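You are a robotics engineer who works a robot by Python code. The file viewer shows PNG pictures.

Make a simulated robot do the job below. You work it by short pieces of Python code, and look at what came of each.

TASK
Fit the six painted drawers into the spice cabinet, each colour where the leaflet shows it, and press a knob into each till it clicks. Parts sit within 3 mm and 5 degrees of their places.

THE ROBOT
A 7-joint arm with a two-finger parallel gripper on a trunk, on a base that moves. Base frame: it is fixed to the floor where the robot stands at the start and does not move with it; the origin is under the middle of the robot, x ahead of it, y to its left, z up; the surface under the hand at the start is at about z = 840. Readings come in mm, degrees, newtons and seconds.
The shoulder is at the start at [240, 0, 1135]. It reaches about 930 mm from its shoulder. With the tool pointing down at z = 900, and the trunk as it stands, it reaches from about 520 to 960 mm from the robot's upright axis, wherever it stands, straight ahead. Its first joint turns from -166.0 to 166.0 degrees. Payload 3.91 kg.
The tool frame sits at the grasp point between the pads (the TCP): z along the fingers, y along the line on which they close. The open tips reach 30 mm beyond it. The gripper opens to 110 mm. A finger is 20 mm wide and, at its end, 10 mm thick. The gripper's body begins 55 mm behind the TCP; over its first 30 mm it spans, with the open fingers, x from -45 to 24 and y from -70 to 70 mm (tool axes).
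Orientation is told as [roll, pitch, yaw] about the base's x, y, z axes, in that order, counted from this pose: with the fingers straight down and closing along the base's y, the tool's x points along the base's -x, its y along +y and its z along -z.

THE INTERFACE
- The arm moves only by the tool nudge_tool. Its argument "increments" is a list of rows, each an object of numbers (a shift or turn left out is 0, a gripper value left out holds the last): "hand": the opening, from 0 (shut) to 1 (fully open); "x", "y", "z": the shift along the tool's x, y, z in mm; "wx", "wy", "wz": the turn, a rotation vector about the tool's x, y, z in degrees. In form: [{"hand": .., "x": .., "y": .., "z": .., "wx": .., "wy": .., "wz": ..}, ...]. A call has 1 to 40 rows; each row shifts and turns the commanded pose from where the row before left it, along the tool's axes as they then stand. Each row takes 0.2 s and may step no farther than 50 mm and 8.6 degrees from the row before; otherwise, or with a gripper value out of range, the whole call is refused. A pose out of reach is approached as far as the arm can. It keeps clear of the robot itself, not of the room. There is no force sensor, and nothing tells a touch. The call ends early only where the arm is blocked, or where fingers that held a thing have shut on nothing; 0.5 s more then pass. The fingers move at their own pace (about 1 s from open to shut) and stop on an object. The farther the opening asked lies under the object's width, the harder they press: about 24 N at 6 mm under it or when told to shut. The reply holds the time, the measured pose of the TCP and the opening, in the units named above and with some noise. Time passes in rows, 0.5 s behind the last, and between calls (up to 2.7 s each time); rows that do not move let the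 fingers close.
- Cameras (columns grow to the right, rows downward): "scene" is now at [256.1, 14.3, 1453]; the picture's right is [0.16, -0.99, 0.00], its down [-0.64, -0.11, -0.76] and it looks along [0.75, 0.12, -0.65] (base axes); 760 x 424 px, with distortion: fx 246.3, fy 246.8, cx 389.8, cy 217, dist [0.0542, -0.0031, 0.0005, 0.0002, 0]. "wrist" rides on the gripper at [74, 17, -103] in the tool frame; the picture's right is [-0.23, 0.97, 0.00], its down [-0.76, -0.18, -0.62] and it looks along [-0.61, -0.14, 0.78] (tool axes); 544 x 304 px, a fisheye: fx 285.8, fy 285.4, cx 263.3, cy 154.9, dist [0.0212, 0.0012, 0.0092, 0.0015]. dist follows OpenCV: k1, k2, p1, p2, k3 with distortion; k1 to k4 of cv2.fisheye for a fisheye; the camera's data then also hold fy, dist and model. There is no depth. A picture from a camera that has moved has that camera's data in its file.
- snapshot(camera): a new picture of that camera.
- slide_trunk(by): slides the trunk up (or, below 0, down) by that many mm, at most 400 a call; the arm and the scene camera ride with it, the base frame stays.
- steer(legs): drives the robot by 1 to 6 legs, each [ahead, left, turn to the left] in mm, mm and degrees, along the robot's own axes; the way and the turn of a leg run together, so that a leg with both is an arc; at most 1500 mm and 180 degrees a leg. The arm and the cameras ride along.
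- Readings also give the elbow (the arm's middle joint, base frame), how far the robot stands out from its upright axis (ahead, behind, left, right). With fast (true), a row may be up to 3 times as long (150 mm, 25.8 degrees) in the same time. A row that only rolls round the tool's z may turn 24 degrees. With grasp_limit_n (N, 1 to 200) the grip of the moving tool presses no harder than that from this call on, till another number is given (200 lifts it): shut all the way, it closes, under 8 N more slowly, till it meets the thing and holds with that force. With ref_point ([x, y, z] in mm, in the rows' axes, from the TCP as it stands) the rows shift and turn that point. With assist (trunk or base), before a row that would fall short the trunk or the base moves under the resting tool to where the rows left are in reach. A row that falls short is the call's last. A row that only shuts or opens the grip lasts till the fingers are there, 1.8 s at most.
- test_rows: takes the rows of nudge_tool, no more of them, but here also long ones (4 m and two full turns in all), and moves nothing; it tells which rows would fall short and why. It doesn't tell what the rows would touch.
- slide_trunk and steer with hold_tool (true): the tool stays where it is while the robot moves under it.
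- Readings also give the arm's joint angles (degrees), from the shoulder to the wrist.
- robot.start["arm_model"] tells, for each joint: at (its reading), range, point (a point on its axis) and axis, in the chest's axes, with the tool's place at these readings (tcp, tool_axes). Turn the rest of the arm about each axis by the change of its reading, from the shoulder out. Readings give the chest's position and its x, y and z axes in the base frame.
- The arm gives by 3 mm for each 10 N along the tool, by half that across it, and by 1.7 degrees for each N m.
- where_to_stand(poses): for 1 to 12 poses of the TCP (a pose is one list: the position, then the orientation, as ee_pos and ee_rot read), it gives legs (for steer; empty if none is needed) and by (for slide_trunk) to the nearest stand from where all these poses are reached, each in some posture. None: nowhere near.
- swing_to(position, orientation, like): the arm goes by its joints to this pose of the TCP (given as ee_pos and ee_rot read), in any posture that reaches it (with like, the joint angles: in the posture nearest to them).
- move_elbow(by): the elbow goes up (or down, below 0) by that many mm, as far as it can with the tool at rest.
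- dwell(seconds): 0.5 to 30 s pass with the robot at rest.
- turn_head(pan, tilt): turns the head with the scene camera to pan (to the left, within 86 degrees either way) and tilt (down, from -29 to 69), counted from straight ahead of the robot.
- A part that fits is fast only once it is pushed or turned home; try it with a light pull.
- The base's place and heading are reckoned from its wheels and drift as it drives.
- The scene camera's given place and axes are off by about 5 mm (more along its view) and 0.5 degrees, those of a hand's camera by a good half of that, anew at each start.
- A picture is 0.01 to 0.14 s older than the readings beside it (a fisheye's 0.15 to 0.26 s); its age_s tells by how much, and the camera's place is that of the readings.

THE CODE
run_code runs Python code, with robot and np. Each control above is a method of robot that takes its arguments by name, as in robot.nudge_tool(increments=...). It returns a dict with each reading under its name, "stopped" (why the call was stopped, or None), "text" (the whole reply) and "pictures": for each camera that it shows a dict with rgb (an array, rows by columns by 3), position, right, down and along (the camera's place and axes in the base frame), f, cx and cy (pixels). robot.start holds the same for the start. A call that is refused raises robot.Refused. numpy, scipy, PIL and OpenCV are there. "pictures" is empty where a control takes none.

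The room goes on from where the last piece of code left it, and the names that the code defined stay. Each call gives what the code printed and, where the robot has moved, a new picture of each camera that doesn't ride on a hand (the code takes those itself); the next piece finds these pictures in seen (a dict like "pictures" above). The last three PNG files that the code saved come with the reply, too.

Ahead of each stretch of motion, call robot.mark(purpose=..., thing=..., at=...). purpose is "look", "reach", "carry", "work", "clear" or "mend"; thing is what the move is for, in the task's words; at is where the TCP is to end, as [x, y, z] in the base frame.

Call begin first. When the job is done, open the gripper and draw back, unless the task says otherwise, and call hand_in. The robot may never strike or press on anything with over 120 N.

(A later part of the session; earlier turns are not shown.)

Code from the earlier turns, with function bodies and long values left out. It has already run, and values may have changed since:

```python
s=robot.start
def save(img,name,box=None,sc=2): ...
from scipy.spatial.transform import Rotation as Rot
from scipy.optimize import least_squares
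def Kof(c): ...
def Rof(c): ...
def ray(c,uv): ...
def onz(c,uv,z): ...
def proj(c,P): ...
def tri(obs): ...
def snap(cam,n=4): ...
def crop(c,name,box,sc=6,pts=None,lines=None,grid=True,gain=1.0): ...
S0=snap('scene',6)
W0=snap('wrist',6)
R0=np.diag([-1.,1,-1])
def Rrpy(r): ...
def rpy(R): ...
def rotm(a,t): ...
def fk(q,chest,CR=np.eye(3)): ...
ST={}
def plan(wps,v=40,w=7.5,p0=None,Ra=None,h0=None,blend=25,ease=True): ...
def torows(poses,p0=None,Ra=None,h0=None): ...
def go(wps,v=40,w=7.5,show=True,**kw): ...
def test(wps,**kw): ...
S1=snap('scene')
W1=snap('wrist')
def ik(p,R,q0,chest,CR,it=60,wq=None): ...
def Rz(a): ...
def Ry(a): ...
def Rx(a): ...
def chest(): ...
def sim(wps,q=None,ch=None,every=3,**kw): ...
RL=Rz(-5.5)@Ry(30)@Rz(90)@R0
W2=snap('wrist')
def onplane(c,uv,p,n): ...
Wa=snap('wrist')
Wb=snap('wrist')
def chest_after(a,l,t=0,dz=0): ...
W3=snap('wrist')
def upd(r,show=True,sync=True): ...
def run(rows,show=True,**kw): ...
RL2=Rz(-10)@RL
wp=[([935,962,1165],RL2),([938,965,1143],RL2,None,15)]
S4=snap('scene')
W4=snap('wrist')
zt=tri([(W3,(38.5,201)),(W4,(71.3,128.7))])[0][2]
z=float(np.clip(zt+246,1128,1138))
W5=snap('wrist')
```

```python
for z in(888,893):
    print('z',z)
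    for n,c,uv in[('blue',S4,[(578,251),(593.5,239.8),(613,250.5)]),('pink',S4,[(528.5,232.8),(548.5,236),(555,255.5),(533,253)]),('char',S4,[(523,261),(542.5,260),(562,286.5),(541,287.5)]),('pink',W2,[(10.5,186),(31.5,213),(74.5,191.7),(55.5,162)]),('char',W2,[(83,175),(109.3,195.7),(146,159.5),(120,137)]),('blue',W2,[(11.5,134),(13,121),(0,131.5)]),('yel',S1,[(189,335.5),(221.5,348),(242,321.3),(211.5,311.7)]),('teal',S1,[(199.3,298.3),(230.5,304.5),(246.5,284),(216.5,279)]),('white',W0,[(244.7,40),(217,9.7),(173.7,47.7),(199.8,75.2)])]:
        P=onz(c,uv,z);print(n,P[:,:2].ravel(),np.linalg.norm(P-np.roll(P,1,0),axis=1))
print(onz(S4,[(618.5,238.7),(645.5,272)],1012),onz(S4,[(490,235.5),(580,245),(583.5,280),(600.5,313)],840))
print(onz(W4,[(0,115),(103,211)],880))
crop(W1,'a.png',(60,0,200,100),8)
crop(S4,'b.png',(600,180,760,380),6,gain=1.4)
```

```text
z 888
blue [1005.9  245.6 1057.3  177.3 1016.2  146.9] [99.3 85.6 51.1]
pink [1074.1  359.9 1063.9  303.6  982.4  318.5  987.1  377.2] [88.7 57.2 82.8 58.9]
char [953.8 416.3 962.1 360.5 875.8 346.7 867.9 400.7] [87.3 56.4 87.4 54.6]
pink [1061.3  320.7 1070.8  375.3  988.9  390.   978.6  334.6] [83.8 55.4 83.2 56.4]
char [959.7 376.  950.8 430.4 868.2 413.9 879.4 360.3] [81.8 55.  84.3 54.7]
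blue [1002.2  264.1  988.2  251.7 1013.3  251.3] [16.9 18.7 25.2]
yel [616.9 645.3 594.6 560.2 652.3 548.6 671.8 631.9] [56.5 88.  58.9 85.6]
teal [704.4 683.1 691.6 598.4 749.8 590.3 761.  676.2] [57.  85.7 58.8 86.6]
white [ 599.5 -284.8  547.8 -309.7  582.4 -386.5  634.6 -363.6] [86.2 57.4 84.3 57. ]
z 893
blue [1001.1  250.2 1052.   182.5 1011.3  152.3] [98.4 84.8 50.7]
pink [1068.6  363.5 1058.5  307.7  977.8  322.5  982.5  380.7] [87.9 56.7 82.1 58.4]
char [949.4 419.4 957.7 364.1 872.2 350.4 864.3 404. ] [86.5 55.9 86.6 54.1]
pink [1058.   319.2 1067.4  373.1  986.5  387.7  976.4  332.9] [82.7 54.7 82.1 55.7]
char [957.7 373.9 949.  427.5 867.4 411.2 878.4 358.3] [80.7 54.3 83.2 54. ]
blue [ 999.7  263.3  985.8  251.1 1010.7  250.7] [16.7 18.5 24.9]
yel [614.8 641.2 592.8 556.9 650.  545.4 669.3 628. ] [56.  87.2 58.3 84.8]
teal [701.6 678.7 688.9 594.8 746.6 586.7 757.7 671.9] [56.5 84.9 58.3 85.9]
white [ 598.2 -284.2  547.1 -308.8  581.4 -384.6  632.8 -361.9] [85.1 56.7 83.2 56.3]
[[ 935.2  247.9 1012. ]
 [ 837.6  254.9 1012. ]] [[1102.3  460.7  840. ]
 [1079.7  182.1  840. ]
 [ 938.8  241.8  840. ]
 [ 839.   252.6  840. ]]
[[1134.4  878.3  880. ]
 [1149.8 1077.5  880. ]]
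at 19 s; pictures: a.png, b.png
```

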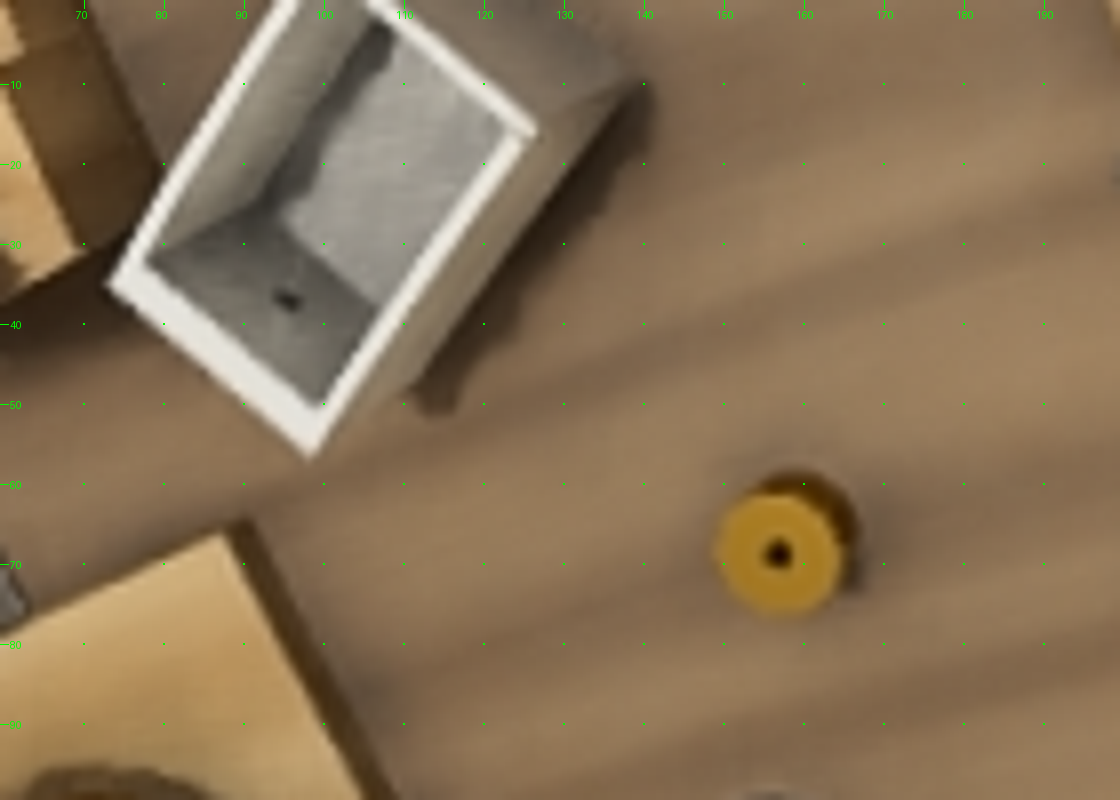

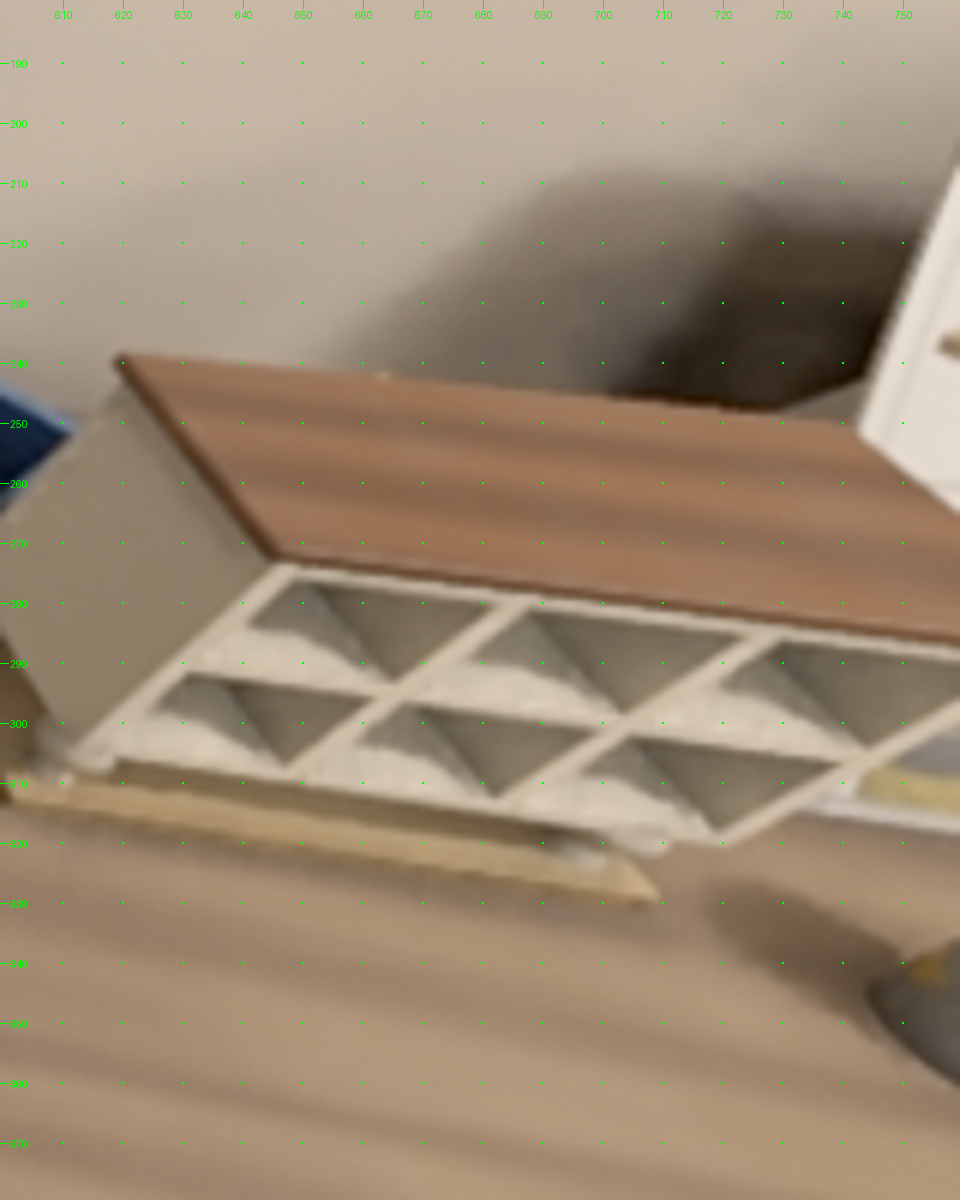

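```python
def RT(yaw,tilt,flip=False): return Rz(yaw)@Ry(-tilt)@(Rz(180) if flip else np.eye(3))@R0
wp=[([965,957,1185],Rz(-15.5)@Ry(24)@Rz(90)@R0),([955,960,1212],Rz(-15.5)@Ry(12)@Rz(85)@R0),([870,975,1200],Rz(-10)@Ry(-3)@Rz(65)@R0,0.6),([766,993,1040],RT(-5.5,25),1.0)]
q=sim(wp,every=4);print(test(wp)['text'])
ch=chest_after(15,-826);print(ch)
for n,p,R in[('view',[700,170,1040],RT(-5.5,25)),('yellow',[622,555,890],RT(76,30)),('teal',[719,595,890],RT(82,30)),('char',[876,386,890],RT(11,30)),('pink',[985,361,890],RT(-10,30)),('ins LR',[725,100,936],RT(-5.5,30)),('ins UR',[725,100,992],RT(-5.5,30)),('ins UR flip',[725,100,992],RT(-5.5,20,True)),('blue',[1020,192,895],RT(129,0,True)),('white',[605,-370,890],RT(114,20,True)),('white2',[605,-370,890],RT(114,25)),('knob UR',[760,100,980],RT(-5.5,60))]:
    qq,e,a,P=ik(np.array(p),R,q,*ch);print(n,qq,round(e,1),round(a,1),P[3],P[5])
print(onz(S4,[(402,335),(410,336)],0),onz(S0,[(128,299),(155,282)],0))
crop(S4,'a.png',(380,220,440,360),8,gain=1.8)
```

```text
0 [ 945.   962.9 1142.8] q [  10.1  106.6  -85.1   62.8  130.5 -112.2  -16.9] err 0.0 0.0 elbow [ 784.2  693.3 1241.8] wrist [1039.1  936.8 1323.1]
4 [ 923.5  965.6 1207.6] q [  15.7  117.9  -81.1   76.7  122.6 -104.8   -1.4] err 0.0 0.0 elbow [ 750.   670.4 1309.6] wrist [ 945.2  957.5 1411.2]
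8 [ 843.1  979.7 1158.5] q [ 23.5 115.4 -73.5 106.6 110.8 -94.7  42.9] err 0.0 0.0 elbow [ 740.3  625.9 1299.6] wrist [ 812.3  975.1 1361.2]
12 [ 794.9  988.  1084.4] q [ 22.8 111.7 -76.8 125.   96.2 -90.3  87.6] err 0.0 0.0 elbow [ 751.6  625.2 1276.7] wrist [ 727.5  986.1 1278. ]
15 [ 766.  993. 1040.] q [ 17.6 109.9 -82.4 132.4  87.3 -92.9 115.8] err 0.0 0.0 elbow [ 766.9  652.2 1263.4] wrist [ 679.8 1001.3 1225.8]
16 rows
every row is in reach
(array([ 282.1,  -59.8, 1135.8]), array([[ 1. ,  0.1,  0. ],
       [-0.1,  1. , -0. ],
       [-0. ,  0. ,  1. ]]))
view [ 17.2 107.7 -81.1 133.1  86.5 -95.5 116.3] 0.0 0.0 [ 709.9 -169.6 1250.3] [ 613.8  178.3 1225.8]
yellow [ -30.7   92.1 -102.3   86.8   72.   -54.5   44.1] 0.0 0.0 [ 692.9  114.6 1141.6] [ 597.2  455.5 1067.5]
teal [-34.8  88.  -98.2  62.3  86.1 -52.3  11.9] 0.0 0.0 [ 678.6  136.2 1117.9] [ 704.8  493.5 1067.5]
char [ -13.2   90.3 -100.5   81.5   61.4  -75.1   84.8] 0.0 0.0 [ 733.9   12.7 1131.1] [ 775.4  366.4 1067.5]
pink [-21.3  88.2 -99.5  52.6  64.2 -76.6  84. ] 0.0 0.0 [ 718.5   61.3 1119. ] [ 884.   378.8 1067.5]
ins LR [ 27.5 100.4 -98.2 141.9  62.8 -89.8 116.8] 0.0 0.0 [ 698.1 -234.3 1196. ] [ 623.   109.8 1113.5]
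ins UR [ 29.6 103.9 -87.9 141.7  72.5 -92.  113.3] 0.0 0.0 [ 687.3 -242.  1223.5] [ 623.   109.8 1169.5]
ins UR flip [-102.1   71.1   72.3  137.1  -78.8  -98.3  151.2] 0.0 0.0 [ 375.9  276.  1029.2] [ 655.2  106.7 1184.6]
blue [ -5.   88.4 -93.9  45.8  91.6 -86.1  96.2] 0.0 0.0 [ 741.8  -38.1 1123.6] [1020.  192. 1100.]
white [107.5  86.1 -95.7 115.  102.7 -94.   68.4] 0.0 0.0 [ 273.2 -413.6 1108.1] [ 633.5 -434.1 1082.6]
white2 [ 106.5   82.   -93.6  111.6  104.3  -99.6 -112.3] 0.0 0.0 [ 280.4 -412.9 1083.5] [ 640.3 -449.2 1075.8]
knob UR [  19.8  106.6 -107.5  145.7   37.6 -104.3  128.5] 0.0 0.0 [ 710.5 -188.5 1228.6] [ 583.3  117.  1082.5]
[[1117.4  741.5    0. ]
 [1115.2  695.5    0. ]] [[ 881.4 1786.4    0. ]
 [1013.1 1736.6    0. ]]
at 19 s; pictures: scene, a.png
```

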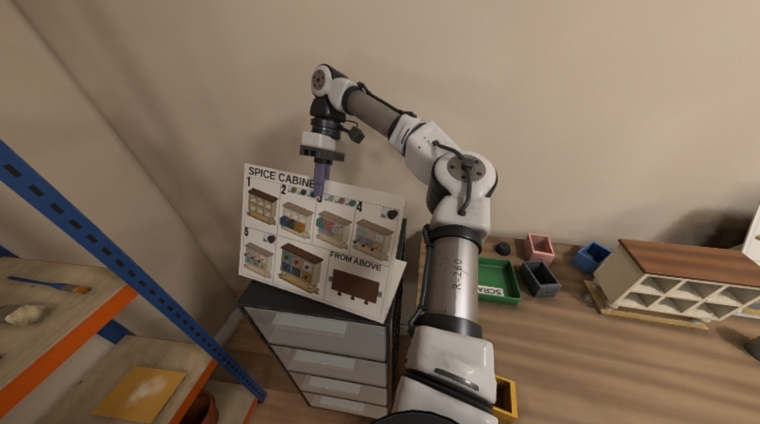

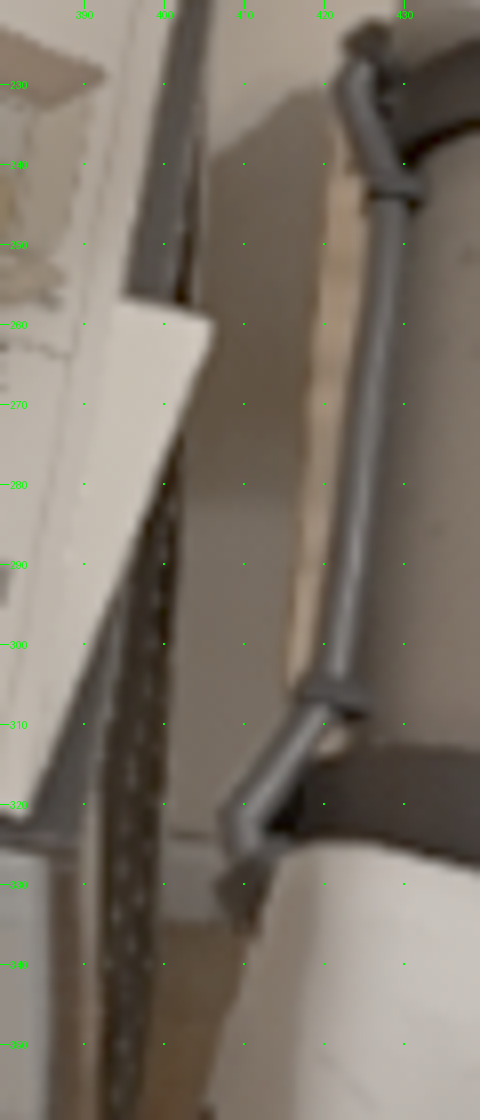

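```python
robot.mark(purpose='clear',thing='leaflet stand',at=[766,993,1040])
run([{'hand':0.35}])
go(wp,v=42,w=8)
S5=snap('scene');save(S5['rgb'],'c.png',None,1.3)
robot.mark(purpose='reach',thing='yellow drawer',at=[622,555,890])
upd(robot.steer(legs=[[15,-835,0]]))
S6=snap('scene');W6=snap('wrist')
crop(W6,'b.png',(0,0,544,304),2.8,gain=1.2)
```

```text
None t 19.5 pos [937.2, 964.6, 1127.8] rot [30.1, -0.1, 74.7] w 38.7 err [-0.8 -0.4 -0.2] [0.1 0.1 0.2] 
   q [11.4, 104.9, -84.6, 65.7, 131.1, -111.2, -15.5] elb [787.3, 687.2, 1230.0] chest [345.3, 763.0, 1135.1] base [206.8, 776.6, -5.6]
None t 23.0 pos [766.5, 992.6, 1040.3] rot [0.4, -25.2, -5.6] w 109.6 err [ 0.5 -0.4  0.3] [ 0.3 -0.2  0.1] 
   q [18.0, 110.0, -81.5, 132.8, 87.5, -93.2, 115.9] elb [769.2, 651.4, 1261.3] chest [345.6, 762.1, 1132.9] base [206.9, 776.6, -5.6]
None t 29.8 pos [708.5, 199.2, 1043.1] rot [0.5, -25.2, -4.7] w 109.6 err [0. 0. 0.] [0. 0. 0.] 
   q [18.0, 109.9, -81.4, 132.8, 87.5, -93.2, 115.7] elb [713.9, -143.4, 1262.2] chest [291.5, -38.2, 1133.8] base [154.5, -26.6, -4.5]
at 30 s; pictures: scene, c.png, b.png
```

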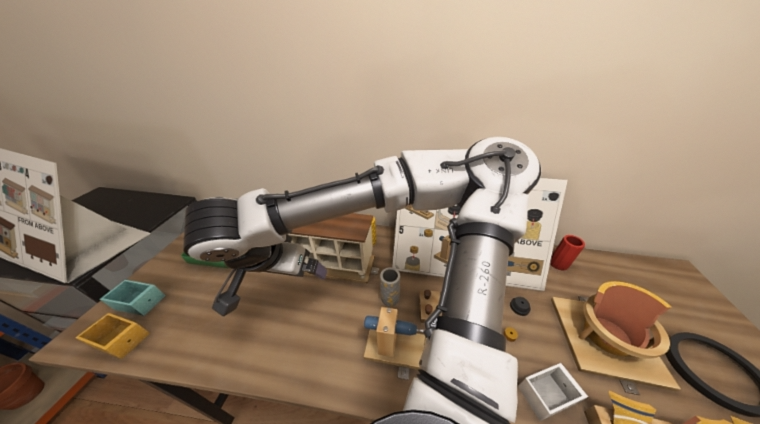

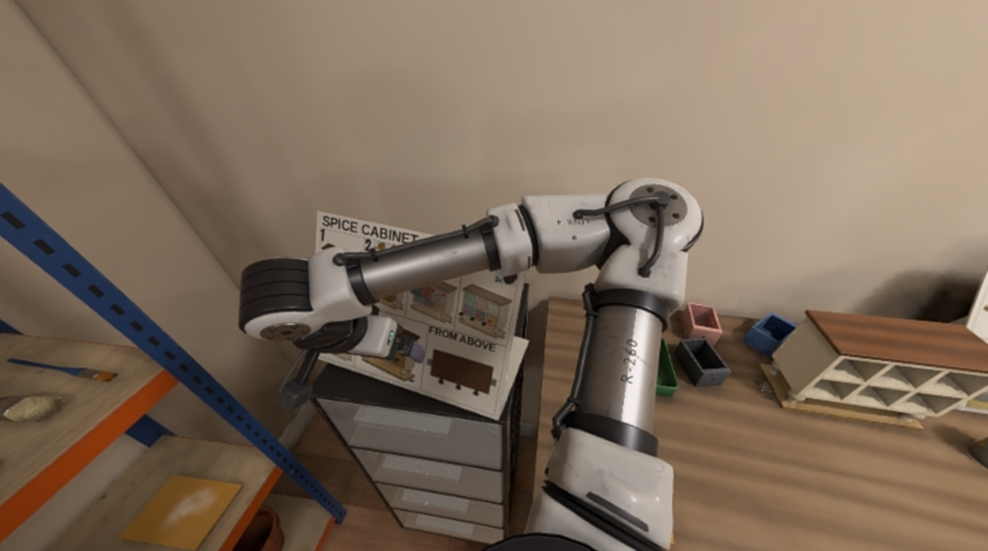

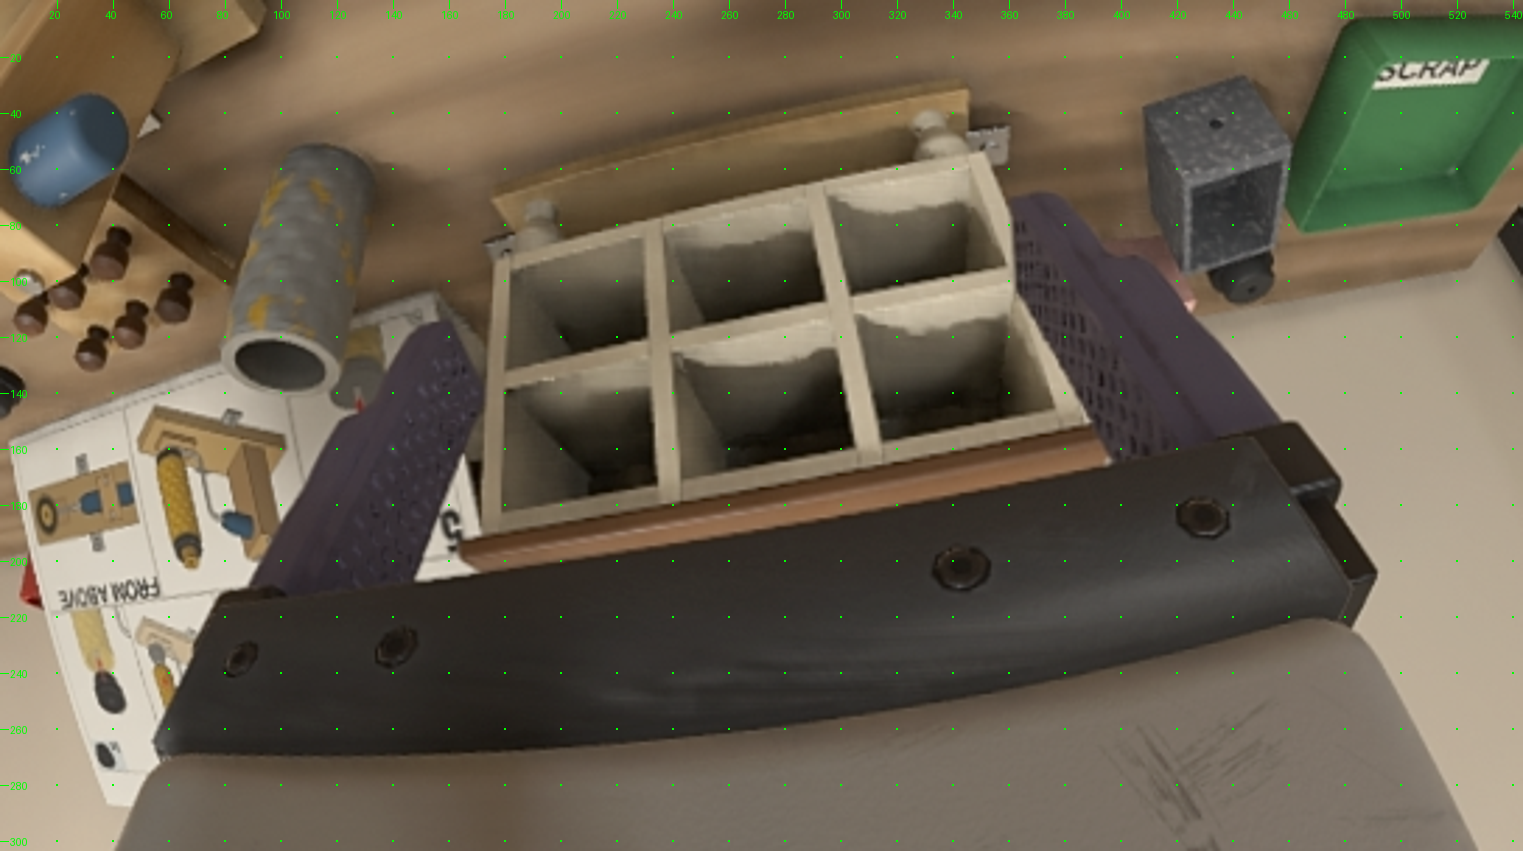

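```python
for i in range(3):
    c=robot.snapshot(camera='wrist')['pictures']['wrist'];print(c['position'].tolist(),c['along'].tolist())
print(ST['mR'].T@(W6['position']-ST['mp']),(ST['mR'].T@Rof(W6)).round(4).tolist())
print(Rrpy(s['ee_rot']).T@(W0['position']-s['ee_pos']),(Rrpy(s['ee_rot']).T@Rof(W0)).round(4).tolist())
crop(W6,'a.png',(140,20,400,210),6,gain=1.1)
crop(W2,'b.png',(160,60,380,200),7,gain=1.2)
crop(W0,'c.png',(100,60,440,220),4.5,gain=1.6)
```

```text
[600.0, 224.6, 1104.2] [0.8679, -0.2076, -0.4512]
[600.0, 224.6, 1104.2] [0.8679, -0.2076, -0.4512]
[600.0, 224.6, 1104.2] [0.8679, -0.2076, -0.4512]
[  73.7   17.3 -102.1] [[-0.2271, -0.7624, -0.6059], [0.9739, -0.1767, -0.1427], [0.0017, -0.6225, 0.7826]]
[  73.7   17.1 -103.5] [[-0.227, -0.7618, -0.6067], [0.9739, -0.178, -0.1408], [-0.0007, -0.6228, 0.7823]]
at 30 s; pictures: a.png, b.png, c.png
```

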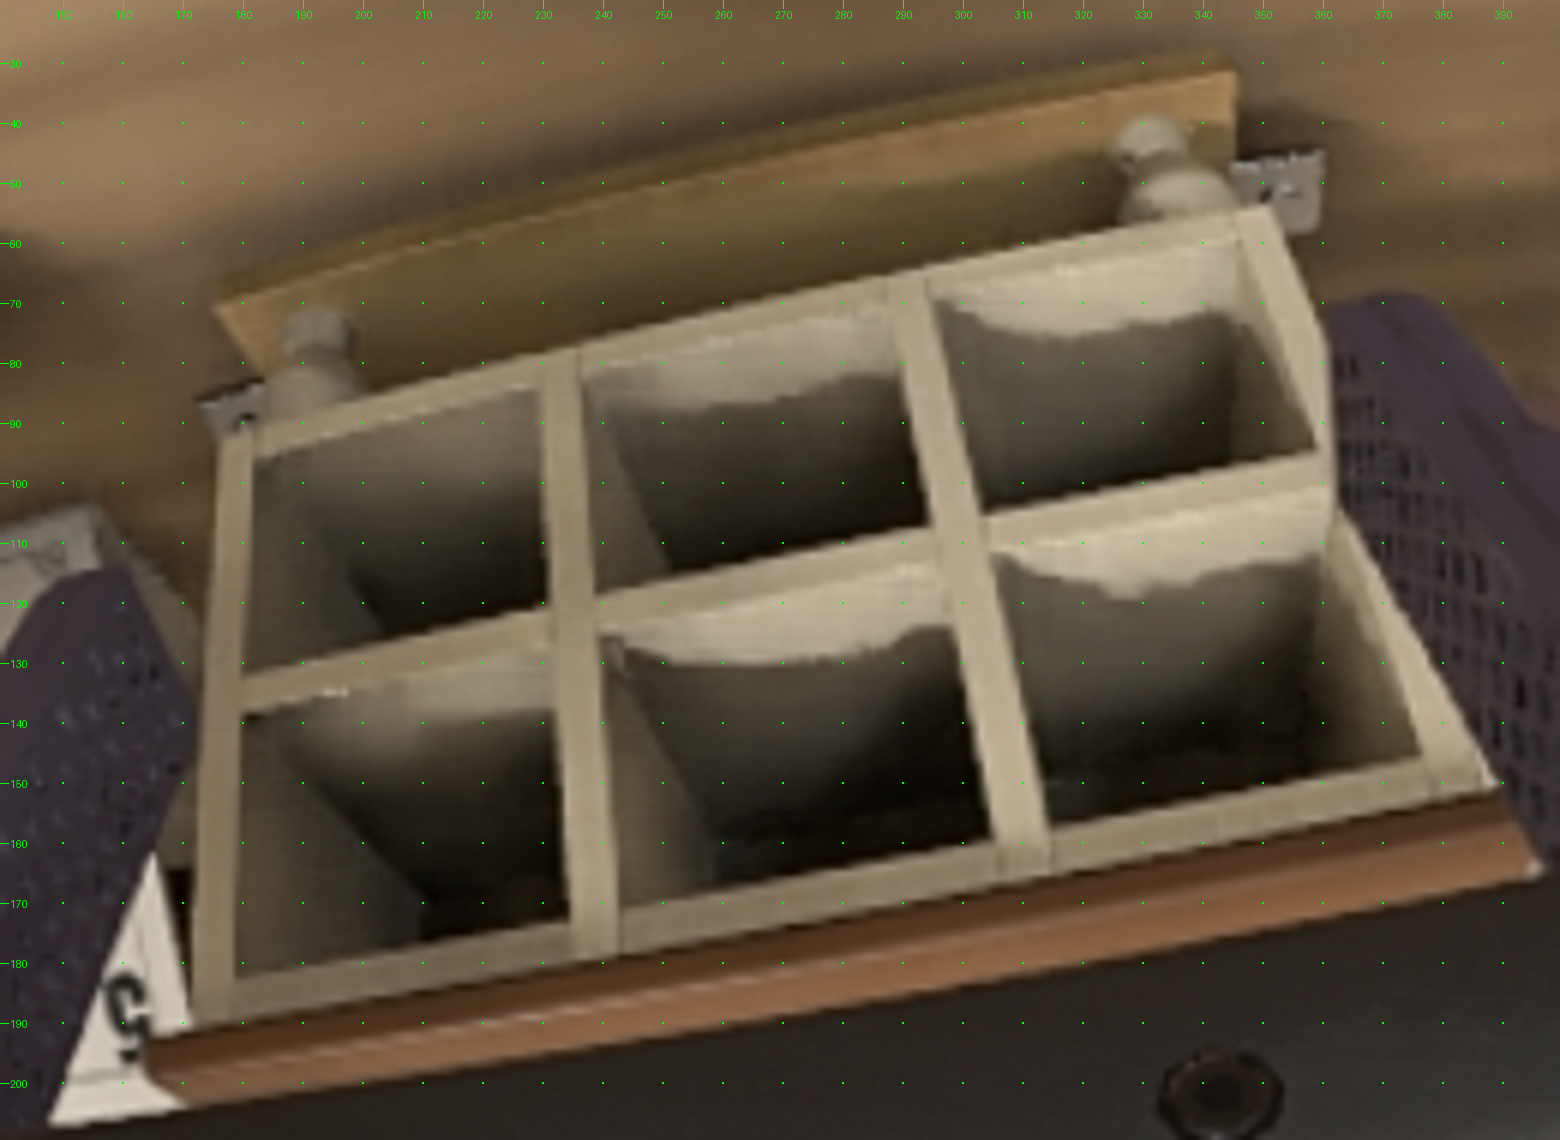

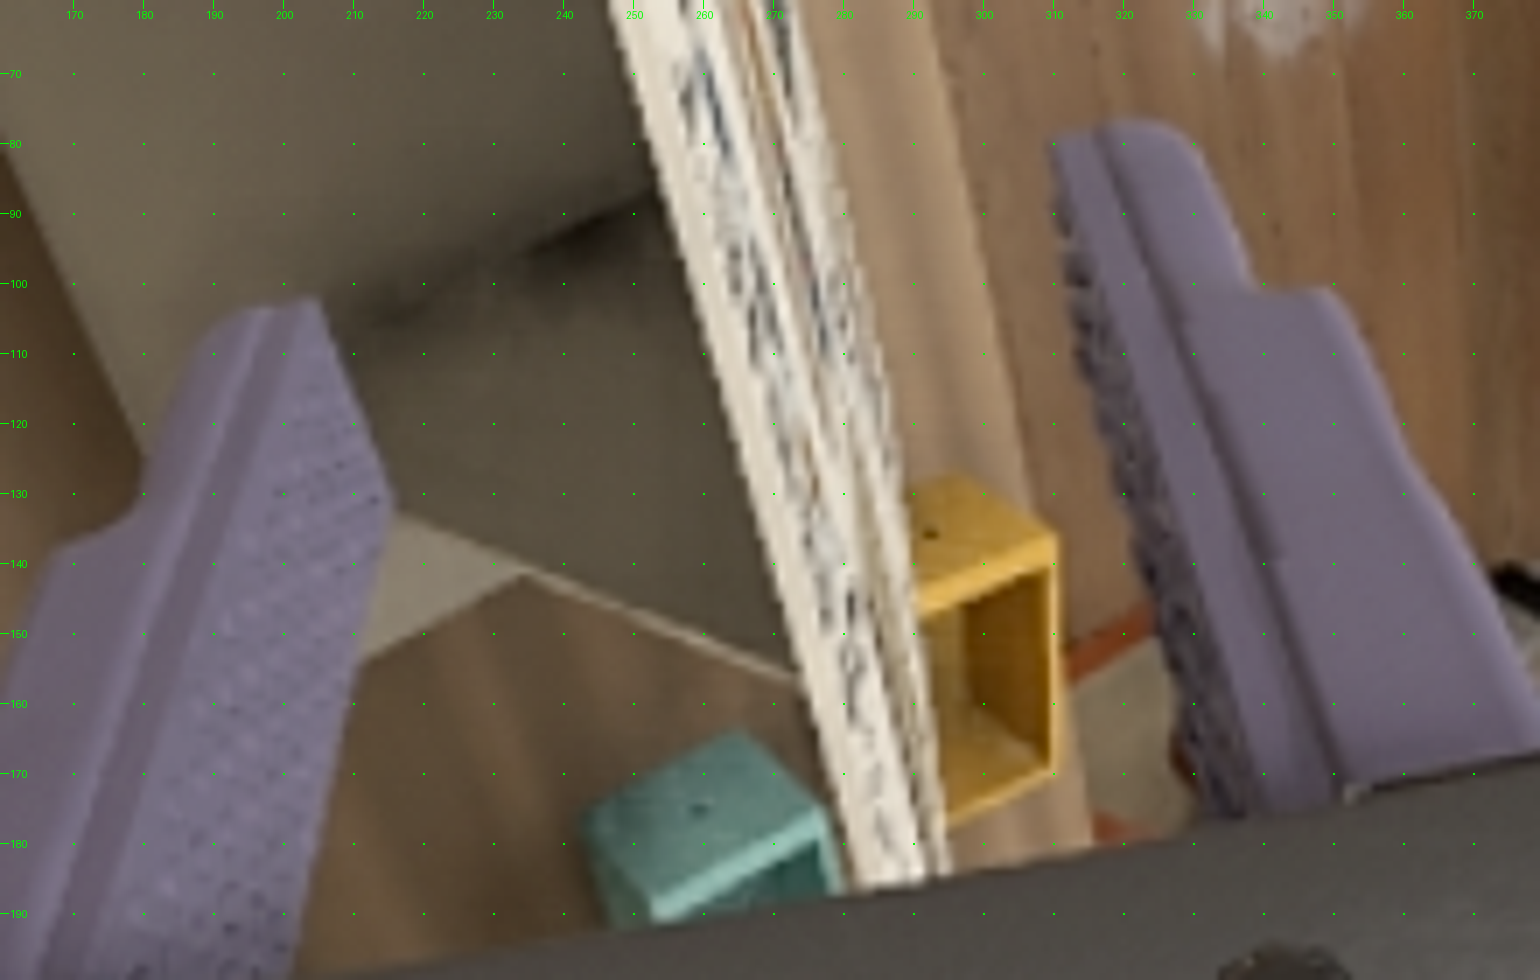

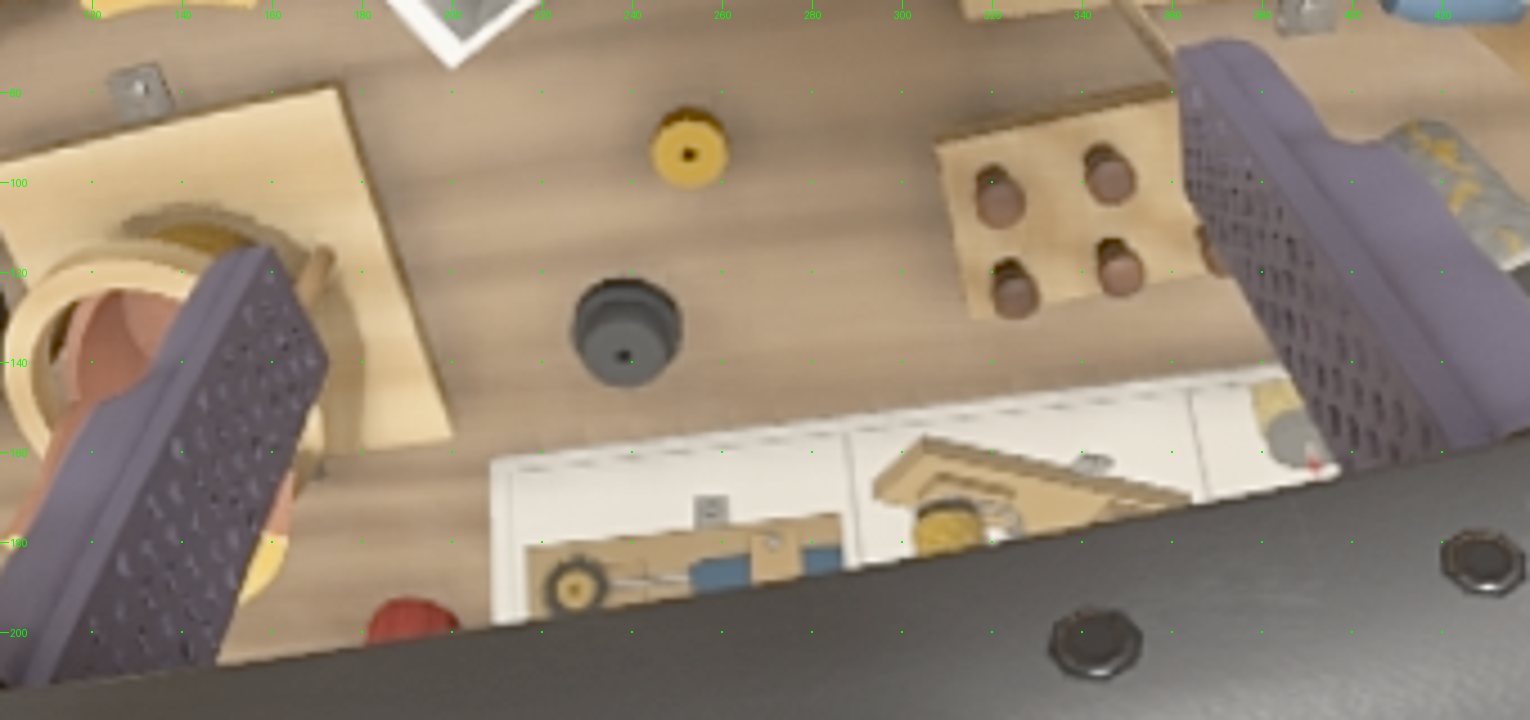

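```python
smp=[(W0,s['ee_pos'],s['ee_rot']),(W1,[676.9,-107.1,1178.7],[0,0,-5.6]),(W2,[775.1,285.5,1176.9],[30.2,-.1,84.3]),(Wa,[739.3,290,1096.2],[29.8,.1,84.6]),(Wb,[740,288.4,1101.7],[29.5,0,84.6]),(W3,[809.4,870.1,1180.2],[30.5,0,84.6]),(W4,[937.8,964.6,1144],[30.1,-.2,74.7]),(W5,[937.4,964.9,1136.9],[30.1,-.1,74.7]),(W6,[708.5,199.2,1043.1],[.5,-25.2,-4.7])]
tt=np.array([Rrpy(r).T@(c['position']-p) for c,p,r in smp]);print(tt.mean(0).round(2).tolist(),tt.std(0).round(2).tolist())
MT=np.array([74.,17.2,-103.]);MR=Rot.from_matrix([Rrpy(r).T@Rof(c) for c,p,r in smp]).mean().as_matrix();print(MR.round(4).tolist())
def tool_of(c):
    R=Rof(c)@MR.T; return c['position']-R@MT,R
PAR={}   # name -> value
PRI={}   # name -> (mean, sigma)
def par(n,v,sg): PAR[n]=float(v);PRI[n]=(float(v),sg)
for k in 'xyz': par('ct'+k,0,3); par('cr'+k,0,.35)
def cor(c,P=None):
    P=PAR if P is None else P
    if '_t' not in c: c['_t']=tool_of(c)
    p,R=c['_t'];d={k:c[k] for k in('rgb','f','fy','cx','cy','dist','model')};M=R@Rot.from_rotvec([P['crx'],P['cry'],P['crz']],degrees=True).as_matrix()@MR
    d['position']=p+R@(MT+[P['ctx'],P['cty'],P['ctz']]);d['right'],d['down'],d['along']=M.T;return d
par('fx',10,.7);par('ftip',30,1);par('fgap',0,.7)
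par('py',65,5);par('pz',58,5);par('t',7,2);par('z0',886,10)
par('Ld',82,3);par('Wd',55,3);par('Hd',49,3);par('zt',842,4)
def obj(n,x,y,yaw,sg=30):par(n+'x',x,sg);par(n+'y',y,sg);par(n+'a',yaw,10)
def cabw(P,n,q): return np.array(q,float)@Rz(P[n+'a']).T+[P[n+'x'],P[n+'y'],P['z0']]
def slotc(P,col,row,sv,sz,u=0): return [u,col*P['py']+sv*(P['py']-P['t'])/2,row*P['pz']+sz*(P['pz']-P['t'])]
OBS={} # key -> (cam, fn(P)->Nx3, uv Nx2, normals or None, sigma)
def addpts(key,c,fn,uv,sg=.6): OBS[key]=(c,fn,np.array(uv,float),None,sg)
def cabpts(key,c,n,lst,sg=.6): addpts(key,c,lambda P:cabw(P,n,[slotc(P,*a) for a,_ in lst]),[b for _,b in lst],sg)
def finpts(key,c,w,lst):
    p,R=tool_of(c);addpts(key,c,lambda P:np.array([[a*P['fx'],b*(w/2+P['fgap']),P['ftip']] for a,b,_ in lst])@R.T+p,[x[2] for x in lst],.5)
def resid(P,k):
    c,fn,uv,nn,sg=OBS[k];e=proj(cor(c,P),fn(P))-uv
    return (e.ravel() if nn is None else (e*nn).sum(1))/sg
def solve(free=None,keys=None,show=True):
    free=list(PAR) if free is None else free;keys=list(OBS) if keys is None else keys
    def f(x):
        P=dict(PAR);P.update(zip(free,x))
        return np.concatenate([resid(P,k) for k in keys]+[[(P[n]-PRI[n][0])/PRI[n][1] for n in free]])
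    r=least_squares(f,[PAR[n] for n in free],loss='soft_l1',f_scale=1.5,max_nfev=25,x_scale='jac');PAR.update(zip(free,r.x))
    if show:
        sd=np.sqrt(np.diag(np.linalg.pinv(r.jac.T@r.jac)))
        print(' '.join('%s=%.2f(%.2f)'%(n,v,e) for n,v,e in zip(free,r.x,sd)))
        print({k:round(float(np.sqrt(np.mean(resid(PAR,k)**2))*OBS[k][4]),2) for k in keys[-12:]})
obj('C',828,165,-5);obj('C1',828,160,-5.5);obj('C0',828,160,-5.5)
finpts('f2',W2,55,[(1,-1,(204.5,101.8)),(-1,-1,(216,131)),(1,1,(308.7,79.5))])
finpts('f0',W0,110,[(1,-1,(160,114)),(-1,-1,(172.7,140)),(1,1,(360.8,70)),(-1,1,(362.7,101.5))])
cabpts('c6',W6,'C',[((-1,0,-1,0),(181.3,96)),((-1,0,1,0),(229.3,82.7)),((-1,0,-1,1),(180,132.7)),((-1,0,1,1),(231.3,120.5)),((0,0,-1,0),(236.3,81.5)),((0,0,1,0),(287.8,70)),((0,0,-1,1),(238.5,118.7)),((0,0,1,1),(295,107)),((1,0,-1,0),(294.3,68.7)),((1,0,1,0),(346,58)),((1,0,-1,1),(303.3,105.3)),((1,0,1,1),(359.5,94.5)),((-1,1,-1,0),(179.8,138.7)),((-1,1,1,0),(231.5,126.5)),((-1,1,-1,1),(178.5,183.3)),((-1,1,1,1),(234.5,172.5)),((0,1,-1,0),(239,125)),((0,1,1,0),(296,112.7)),((0,1,-1,1),(242.7,171)),((0,1,1,1),(305.3,159.3)),((1,1,-1,0),(304.3,111.2)),((1,1,-1,1),(314,157.7)),((1,1,1,1),(377,145.7))],.4)
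cabpts('c1',W1,'C1',[((-1,0,-1,0),(401.5,72.5)),((-1,0,1,0),(433,68.2)),((0,0,1,0),(465.5,64)),((1,0,1,0),(494.8,60.3)),((-1,1,1,0),(451.5,84.3)),((0,1,1,0),(486,79)),((1,1,1,0),(516.5,74.5)),((-1,1,-1,1),(433,108.3)),((-1,1,1,1),(470.5,102.3)),((0,1,1,1),(506,95)),((0,0,-1,1),(452.5,81.3)),((-1,0,-1,1),(415,87.7))],.8)
solve()
crop(Wa,'a.png',(0,0,130,170),7,gain=1.3)
print(onz(S6,[(76,342),(104,349),(134,322),(106,313)],891))
crop(S6,'b.png',(60,270,180,370),8)
```

```text
[73.93, 16.63, -102.97] [0.55, 0.76, 0.74]
[[-0.2271, -0.7617, -0.6068], [0.9739, -0.1778, -0.1413], [-0.0002, -0.6231, 0.7822]]
ctx=-2.70(0.83) crx=-0.02(0.14) cty=1.60(0.56) cry=-0.26(0.28) ctz=-0.16(1.31) crz=0.31(0.17) fx=9.46(0.15) ftip=30.07(0.95) fgap=0.32(0.31) py=65.08(0.90) pz=57.43(0.83) t=7.59(0.20) z0=894.07(3.16) Ld=82.00(3.00) Wd=55.00(3.00) Hd=49.00(3.00) zt=842.00(4.00) Cx=829.25(3.24) Cy=179.26(0.65) Ca=-4.23(0.26) C1x=829.18(1.94) C1y=161.99(2.66) C1a=-4.97(0.40) C0x=828.00(30.00) C0y=160.00(30.00) C0a=-5.50(10.00)
{'f2': 0.22, 'f0': 0.21, 'c6': 0.27, 'c1': 0.33}
[[604.8 643.9 891. ]
 [594.2 575.3 891. ]
 [650.4 566.2 891. ]
 [667.3 645.5 891. ]]
at 30 s; pictures: a.png, b.png
```

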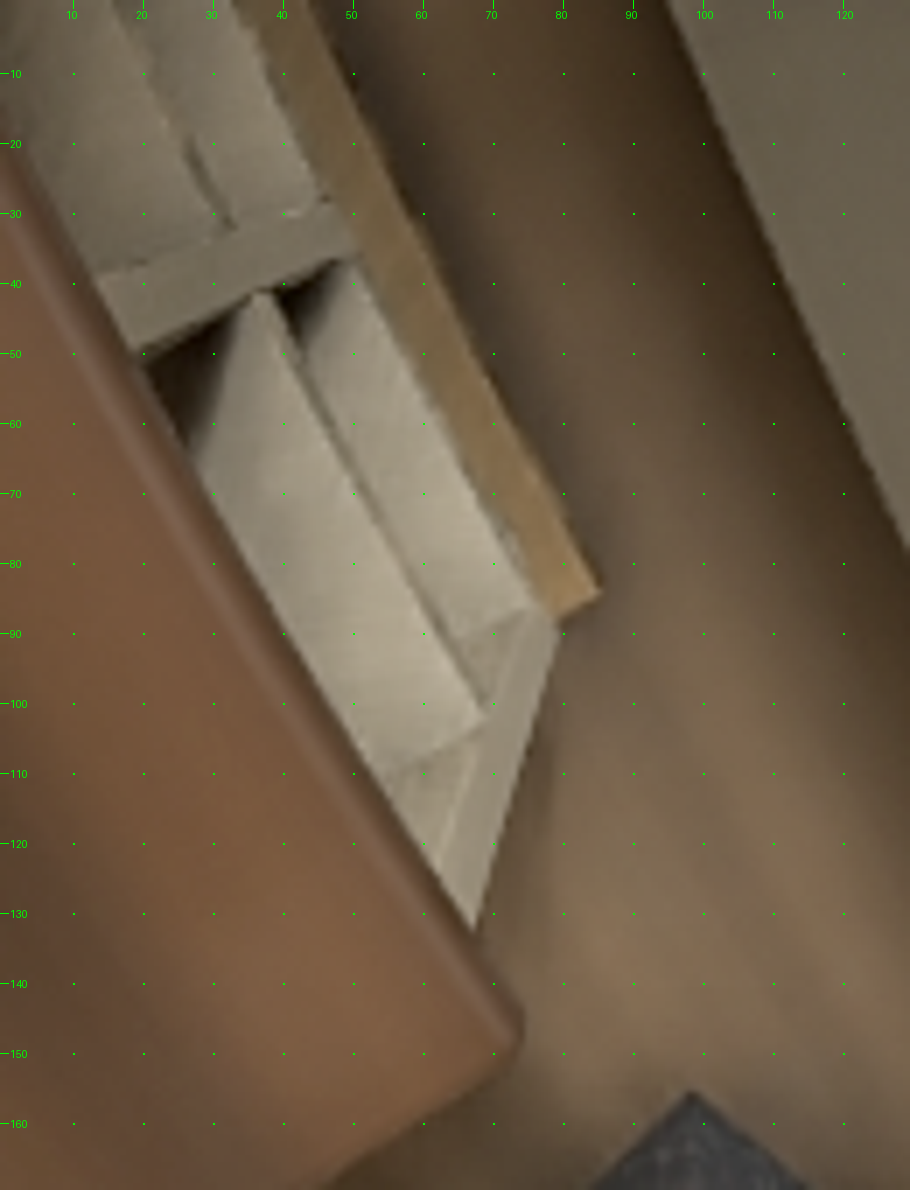

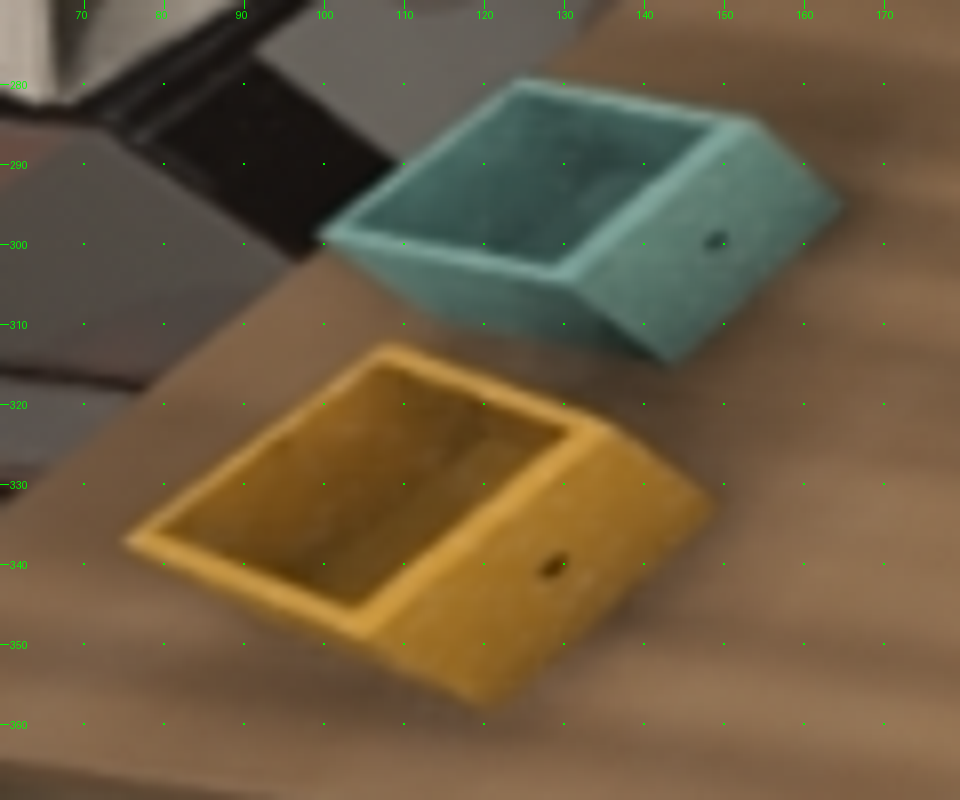

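```python
cabpts('ca',Wa,'C1',[((1,0,1,0),(73,86)),((1,1,1,0),(67.7,103.5)),((1,1,-1,0),(36,41.3)),((1,0,-1,0),(48,36.3))],.8)
def drw(P,n,q): return np.array(q,float)@Rz(P[n+'a']).T+[P[n+'x'],P[n+'y'],P['zt']]
def dc(P,a): return [a[0]*P['Ld'],a[1]*P['Wd']/2,a[2]*P['Hd']]
def drpts(key,c,n,lst,sg=.6): addpts(key,c,lambda P:drw(P,n,[dc(P,a) for a,_ in lst]),[b for _,b in lst],sg)
obj('wh0',607,-374,114);obj('pk1',982,361,-10);obj('ch1',873,386,11);obj('ch',873,404,12)
drpts('wh0',W0,'wh0',[((1,-1,1),(244.7,40)),((1,1,1),(217.5,9.7)),((0,1,1),(173.7,47.7)),((0,-1,1),(199.8,75.2)),((1,-1,0),(246,31.5)),((1,1,0),(222.5,5))])
drpts('pk2',W2,'pk1',[((1,-1,1),(10.5,186)),((1,1,1),(31.5,213)),((0,1,1),(74.5,191.7)),((0,-1,1),(55.5,162))])
drpts('pka',Wa,'pk1',[((1,1,1),(4,255.3)),((0,1,1),(49.7,233.3)),((0,-1,1),(25.3,202.3))])
drpts('ch2',W2,'ch1',[((1,-1,1),(83,175)),((1,1,1),(109.3,195.7)),((0,1,1),(146,159.5)),((0,-1,0),(119,124.5)),((1,-1,0),(83.7,160.5))])
drpts('cha',Wa,'ch1',[((1,-1,1),(57.7,216.5)),((0,1,1),(130.5,200)),((0,-1,0),(98.3,155))])
solve()
Y=onz(S6,[(74.5,337),(105,350),(135.5,322),(107.5,312.3)],893);print(Y)
def gpose(n,tilt=30,flip=False,tip=(18,16),P=None):
    P=PAR if P is None else P
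    R=RT(P[n+'a'],tilt,flip);return drw(P,n,[tip[0],0,tip[1]])-30*R[:,2],R
obj('ye',620,567,77)
p,R=gpose('ye');print(p)
wp=[([645,420,1000],RT(50,29),0.9),(p-75*R[:,2],R,0.8)]
print(test(wp)['text']);go(wp,v=42,w=8)
W7=snap('wrist');crop(W7,'b.png',(0,0,544,304),2.8,gain=1.2)
```

```text
ctx=-4.22(0.75) crx=0.03(0.12) cty=1.95(0.49) cry=0.41(0.19) ctz=-1.10(1.04) crz=0.46(0.15) fx=9.41(0.14) ftip=30.14(0.94) fgap=0.40(0.28) py=66.23(0.35) pz=58.87(0.38) t=7.76(0.17) z0=888.48(1.82) Ld=85.31(0.85) Wd=56.31(0.77) Hd=48.48(1.64) zt=833.70(3.91) Cx=832.40(1.58) Cy=178.29(0.54) Ca=-4.40(0.24) C1x=829.40(0.66) C1y=163.98(0.77) C1a=-5.38(0.33) C0x=828.00(30.00) C0y=160.00(30.00) C0a=-5.50(10.00) wh0x=610.18(1.45) wh0y=-375.41(1.46) wh0a=113.83(0.48) pk1x=985.78(2.29) pk1y=362.60(1.81) pk1a=-9.68(0.61) ch1x=873.98(1.40) ch1y=389.25(1.93) ch1a=10.62(0.48) chx=873.00(30.00) chy=404.00(30.00) cha=12.00(10.00)
{'f2': 0.25, 'f0': 0.17, 'c6': 0.3, 'c1': 0.5, 'ca': 0.85, 'wh0': 0.48, 'pk2': 0.72, 'pka': 1.03, 'ch2': 0.51, 'cha': 0.91}
[[613.4 655.  893. ]
 [591.8 569.4 893. ]
 [649.7 560.8 893. ]
 [668.2 641.5 893. ]]
[620.7 569.9 875.7]
13 rows
every row is in reach
None t 32.8 pos [611.6, 532.8, 938.7] rot [0.1, -29.8, 76.9] w 87.5 err [-0.6 -0.6 -1.9] [-0.2  0.1 -0.1] 
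   q [-22.7, 95.0, -96.9, 99.6, 72.2, -60.4, 47.4] elb [719.3, 96.6, 1162.2] chest [291.5, -38.7, 1134.2] base [154.6, -26.8, -4.5]
at 33 s; pictures: scene, b.png
```

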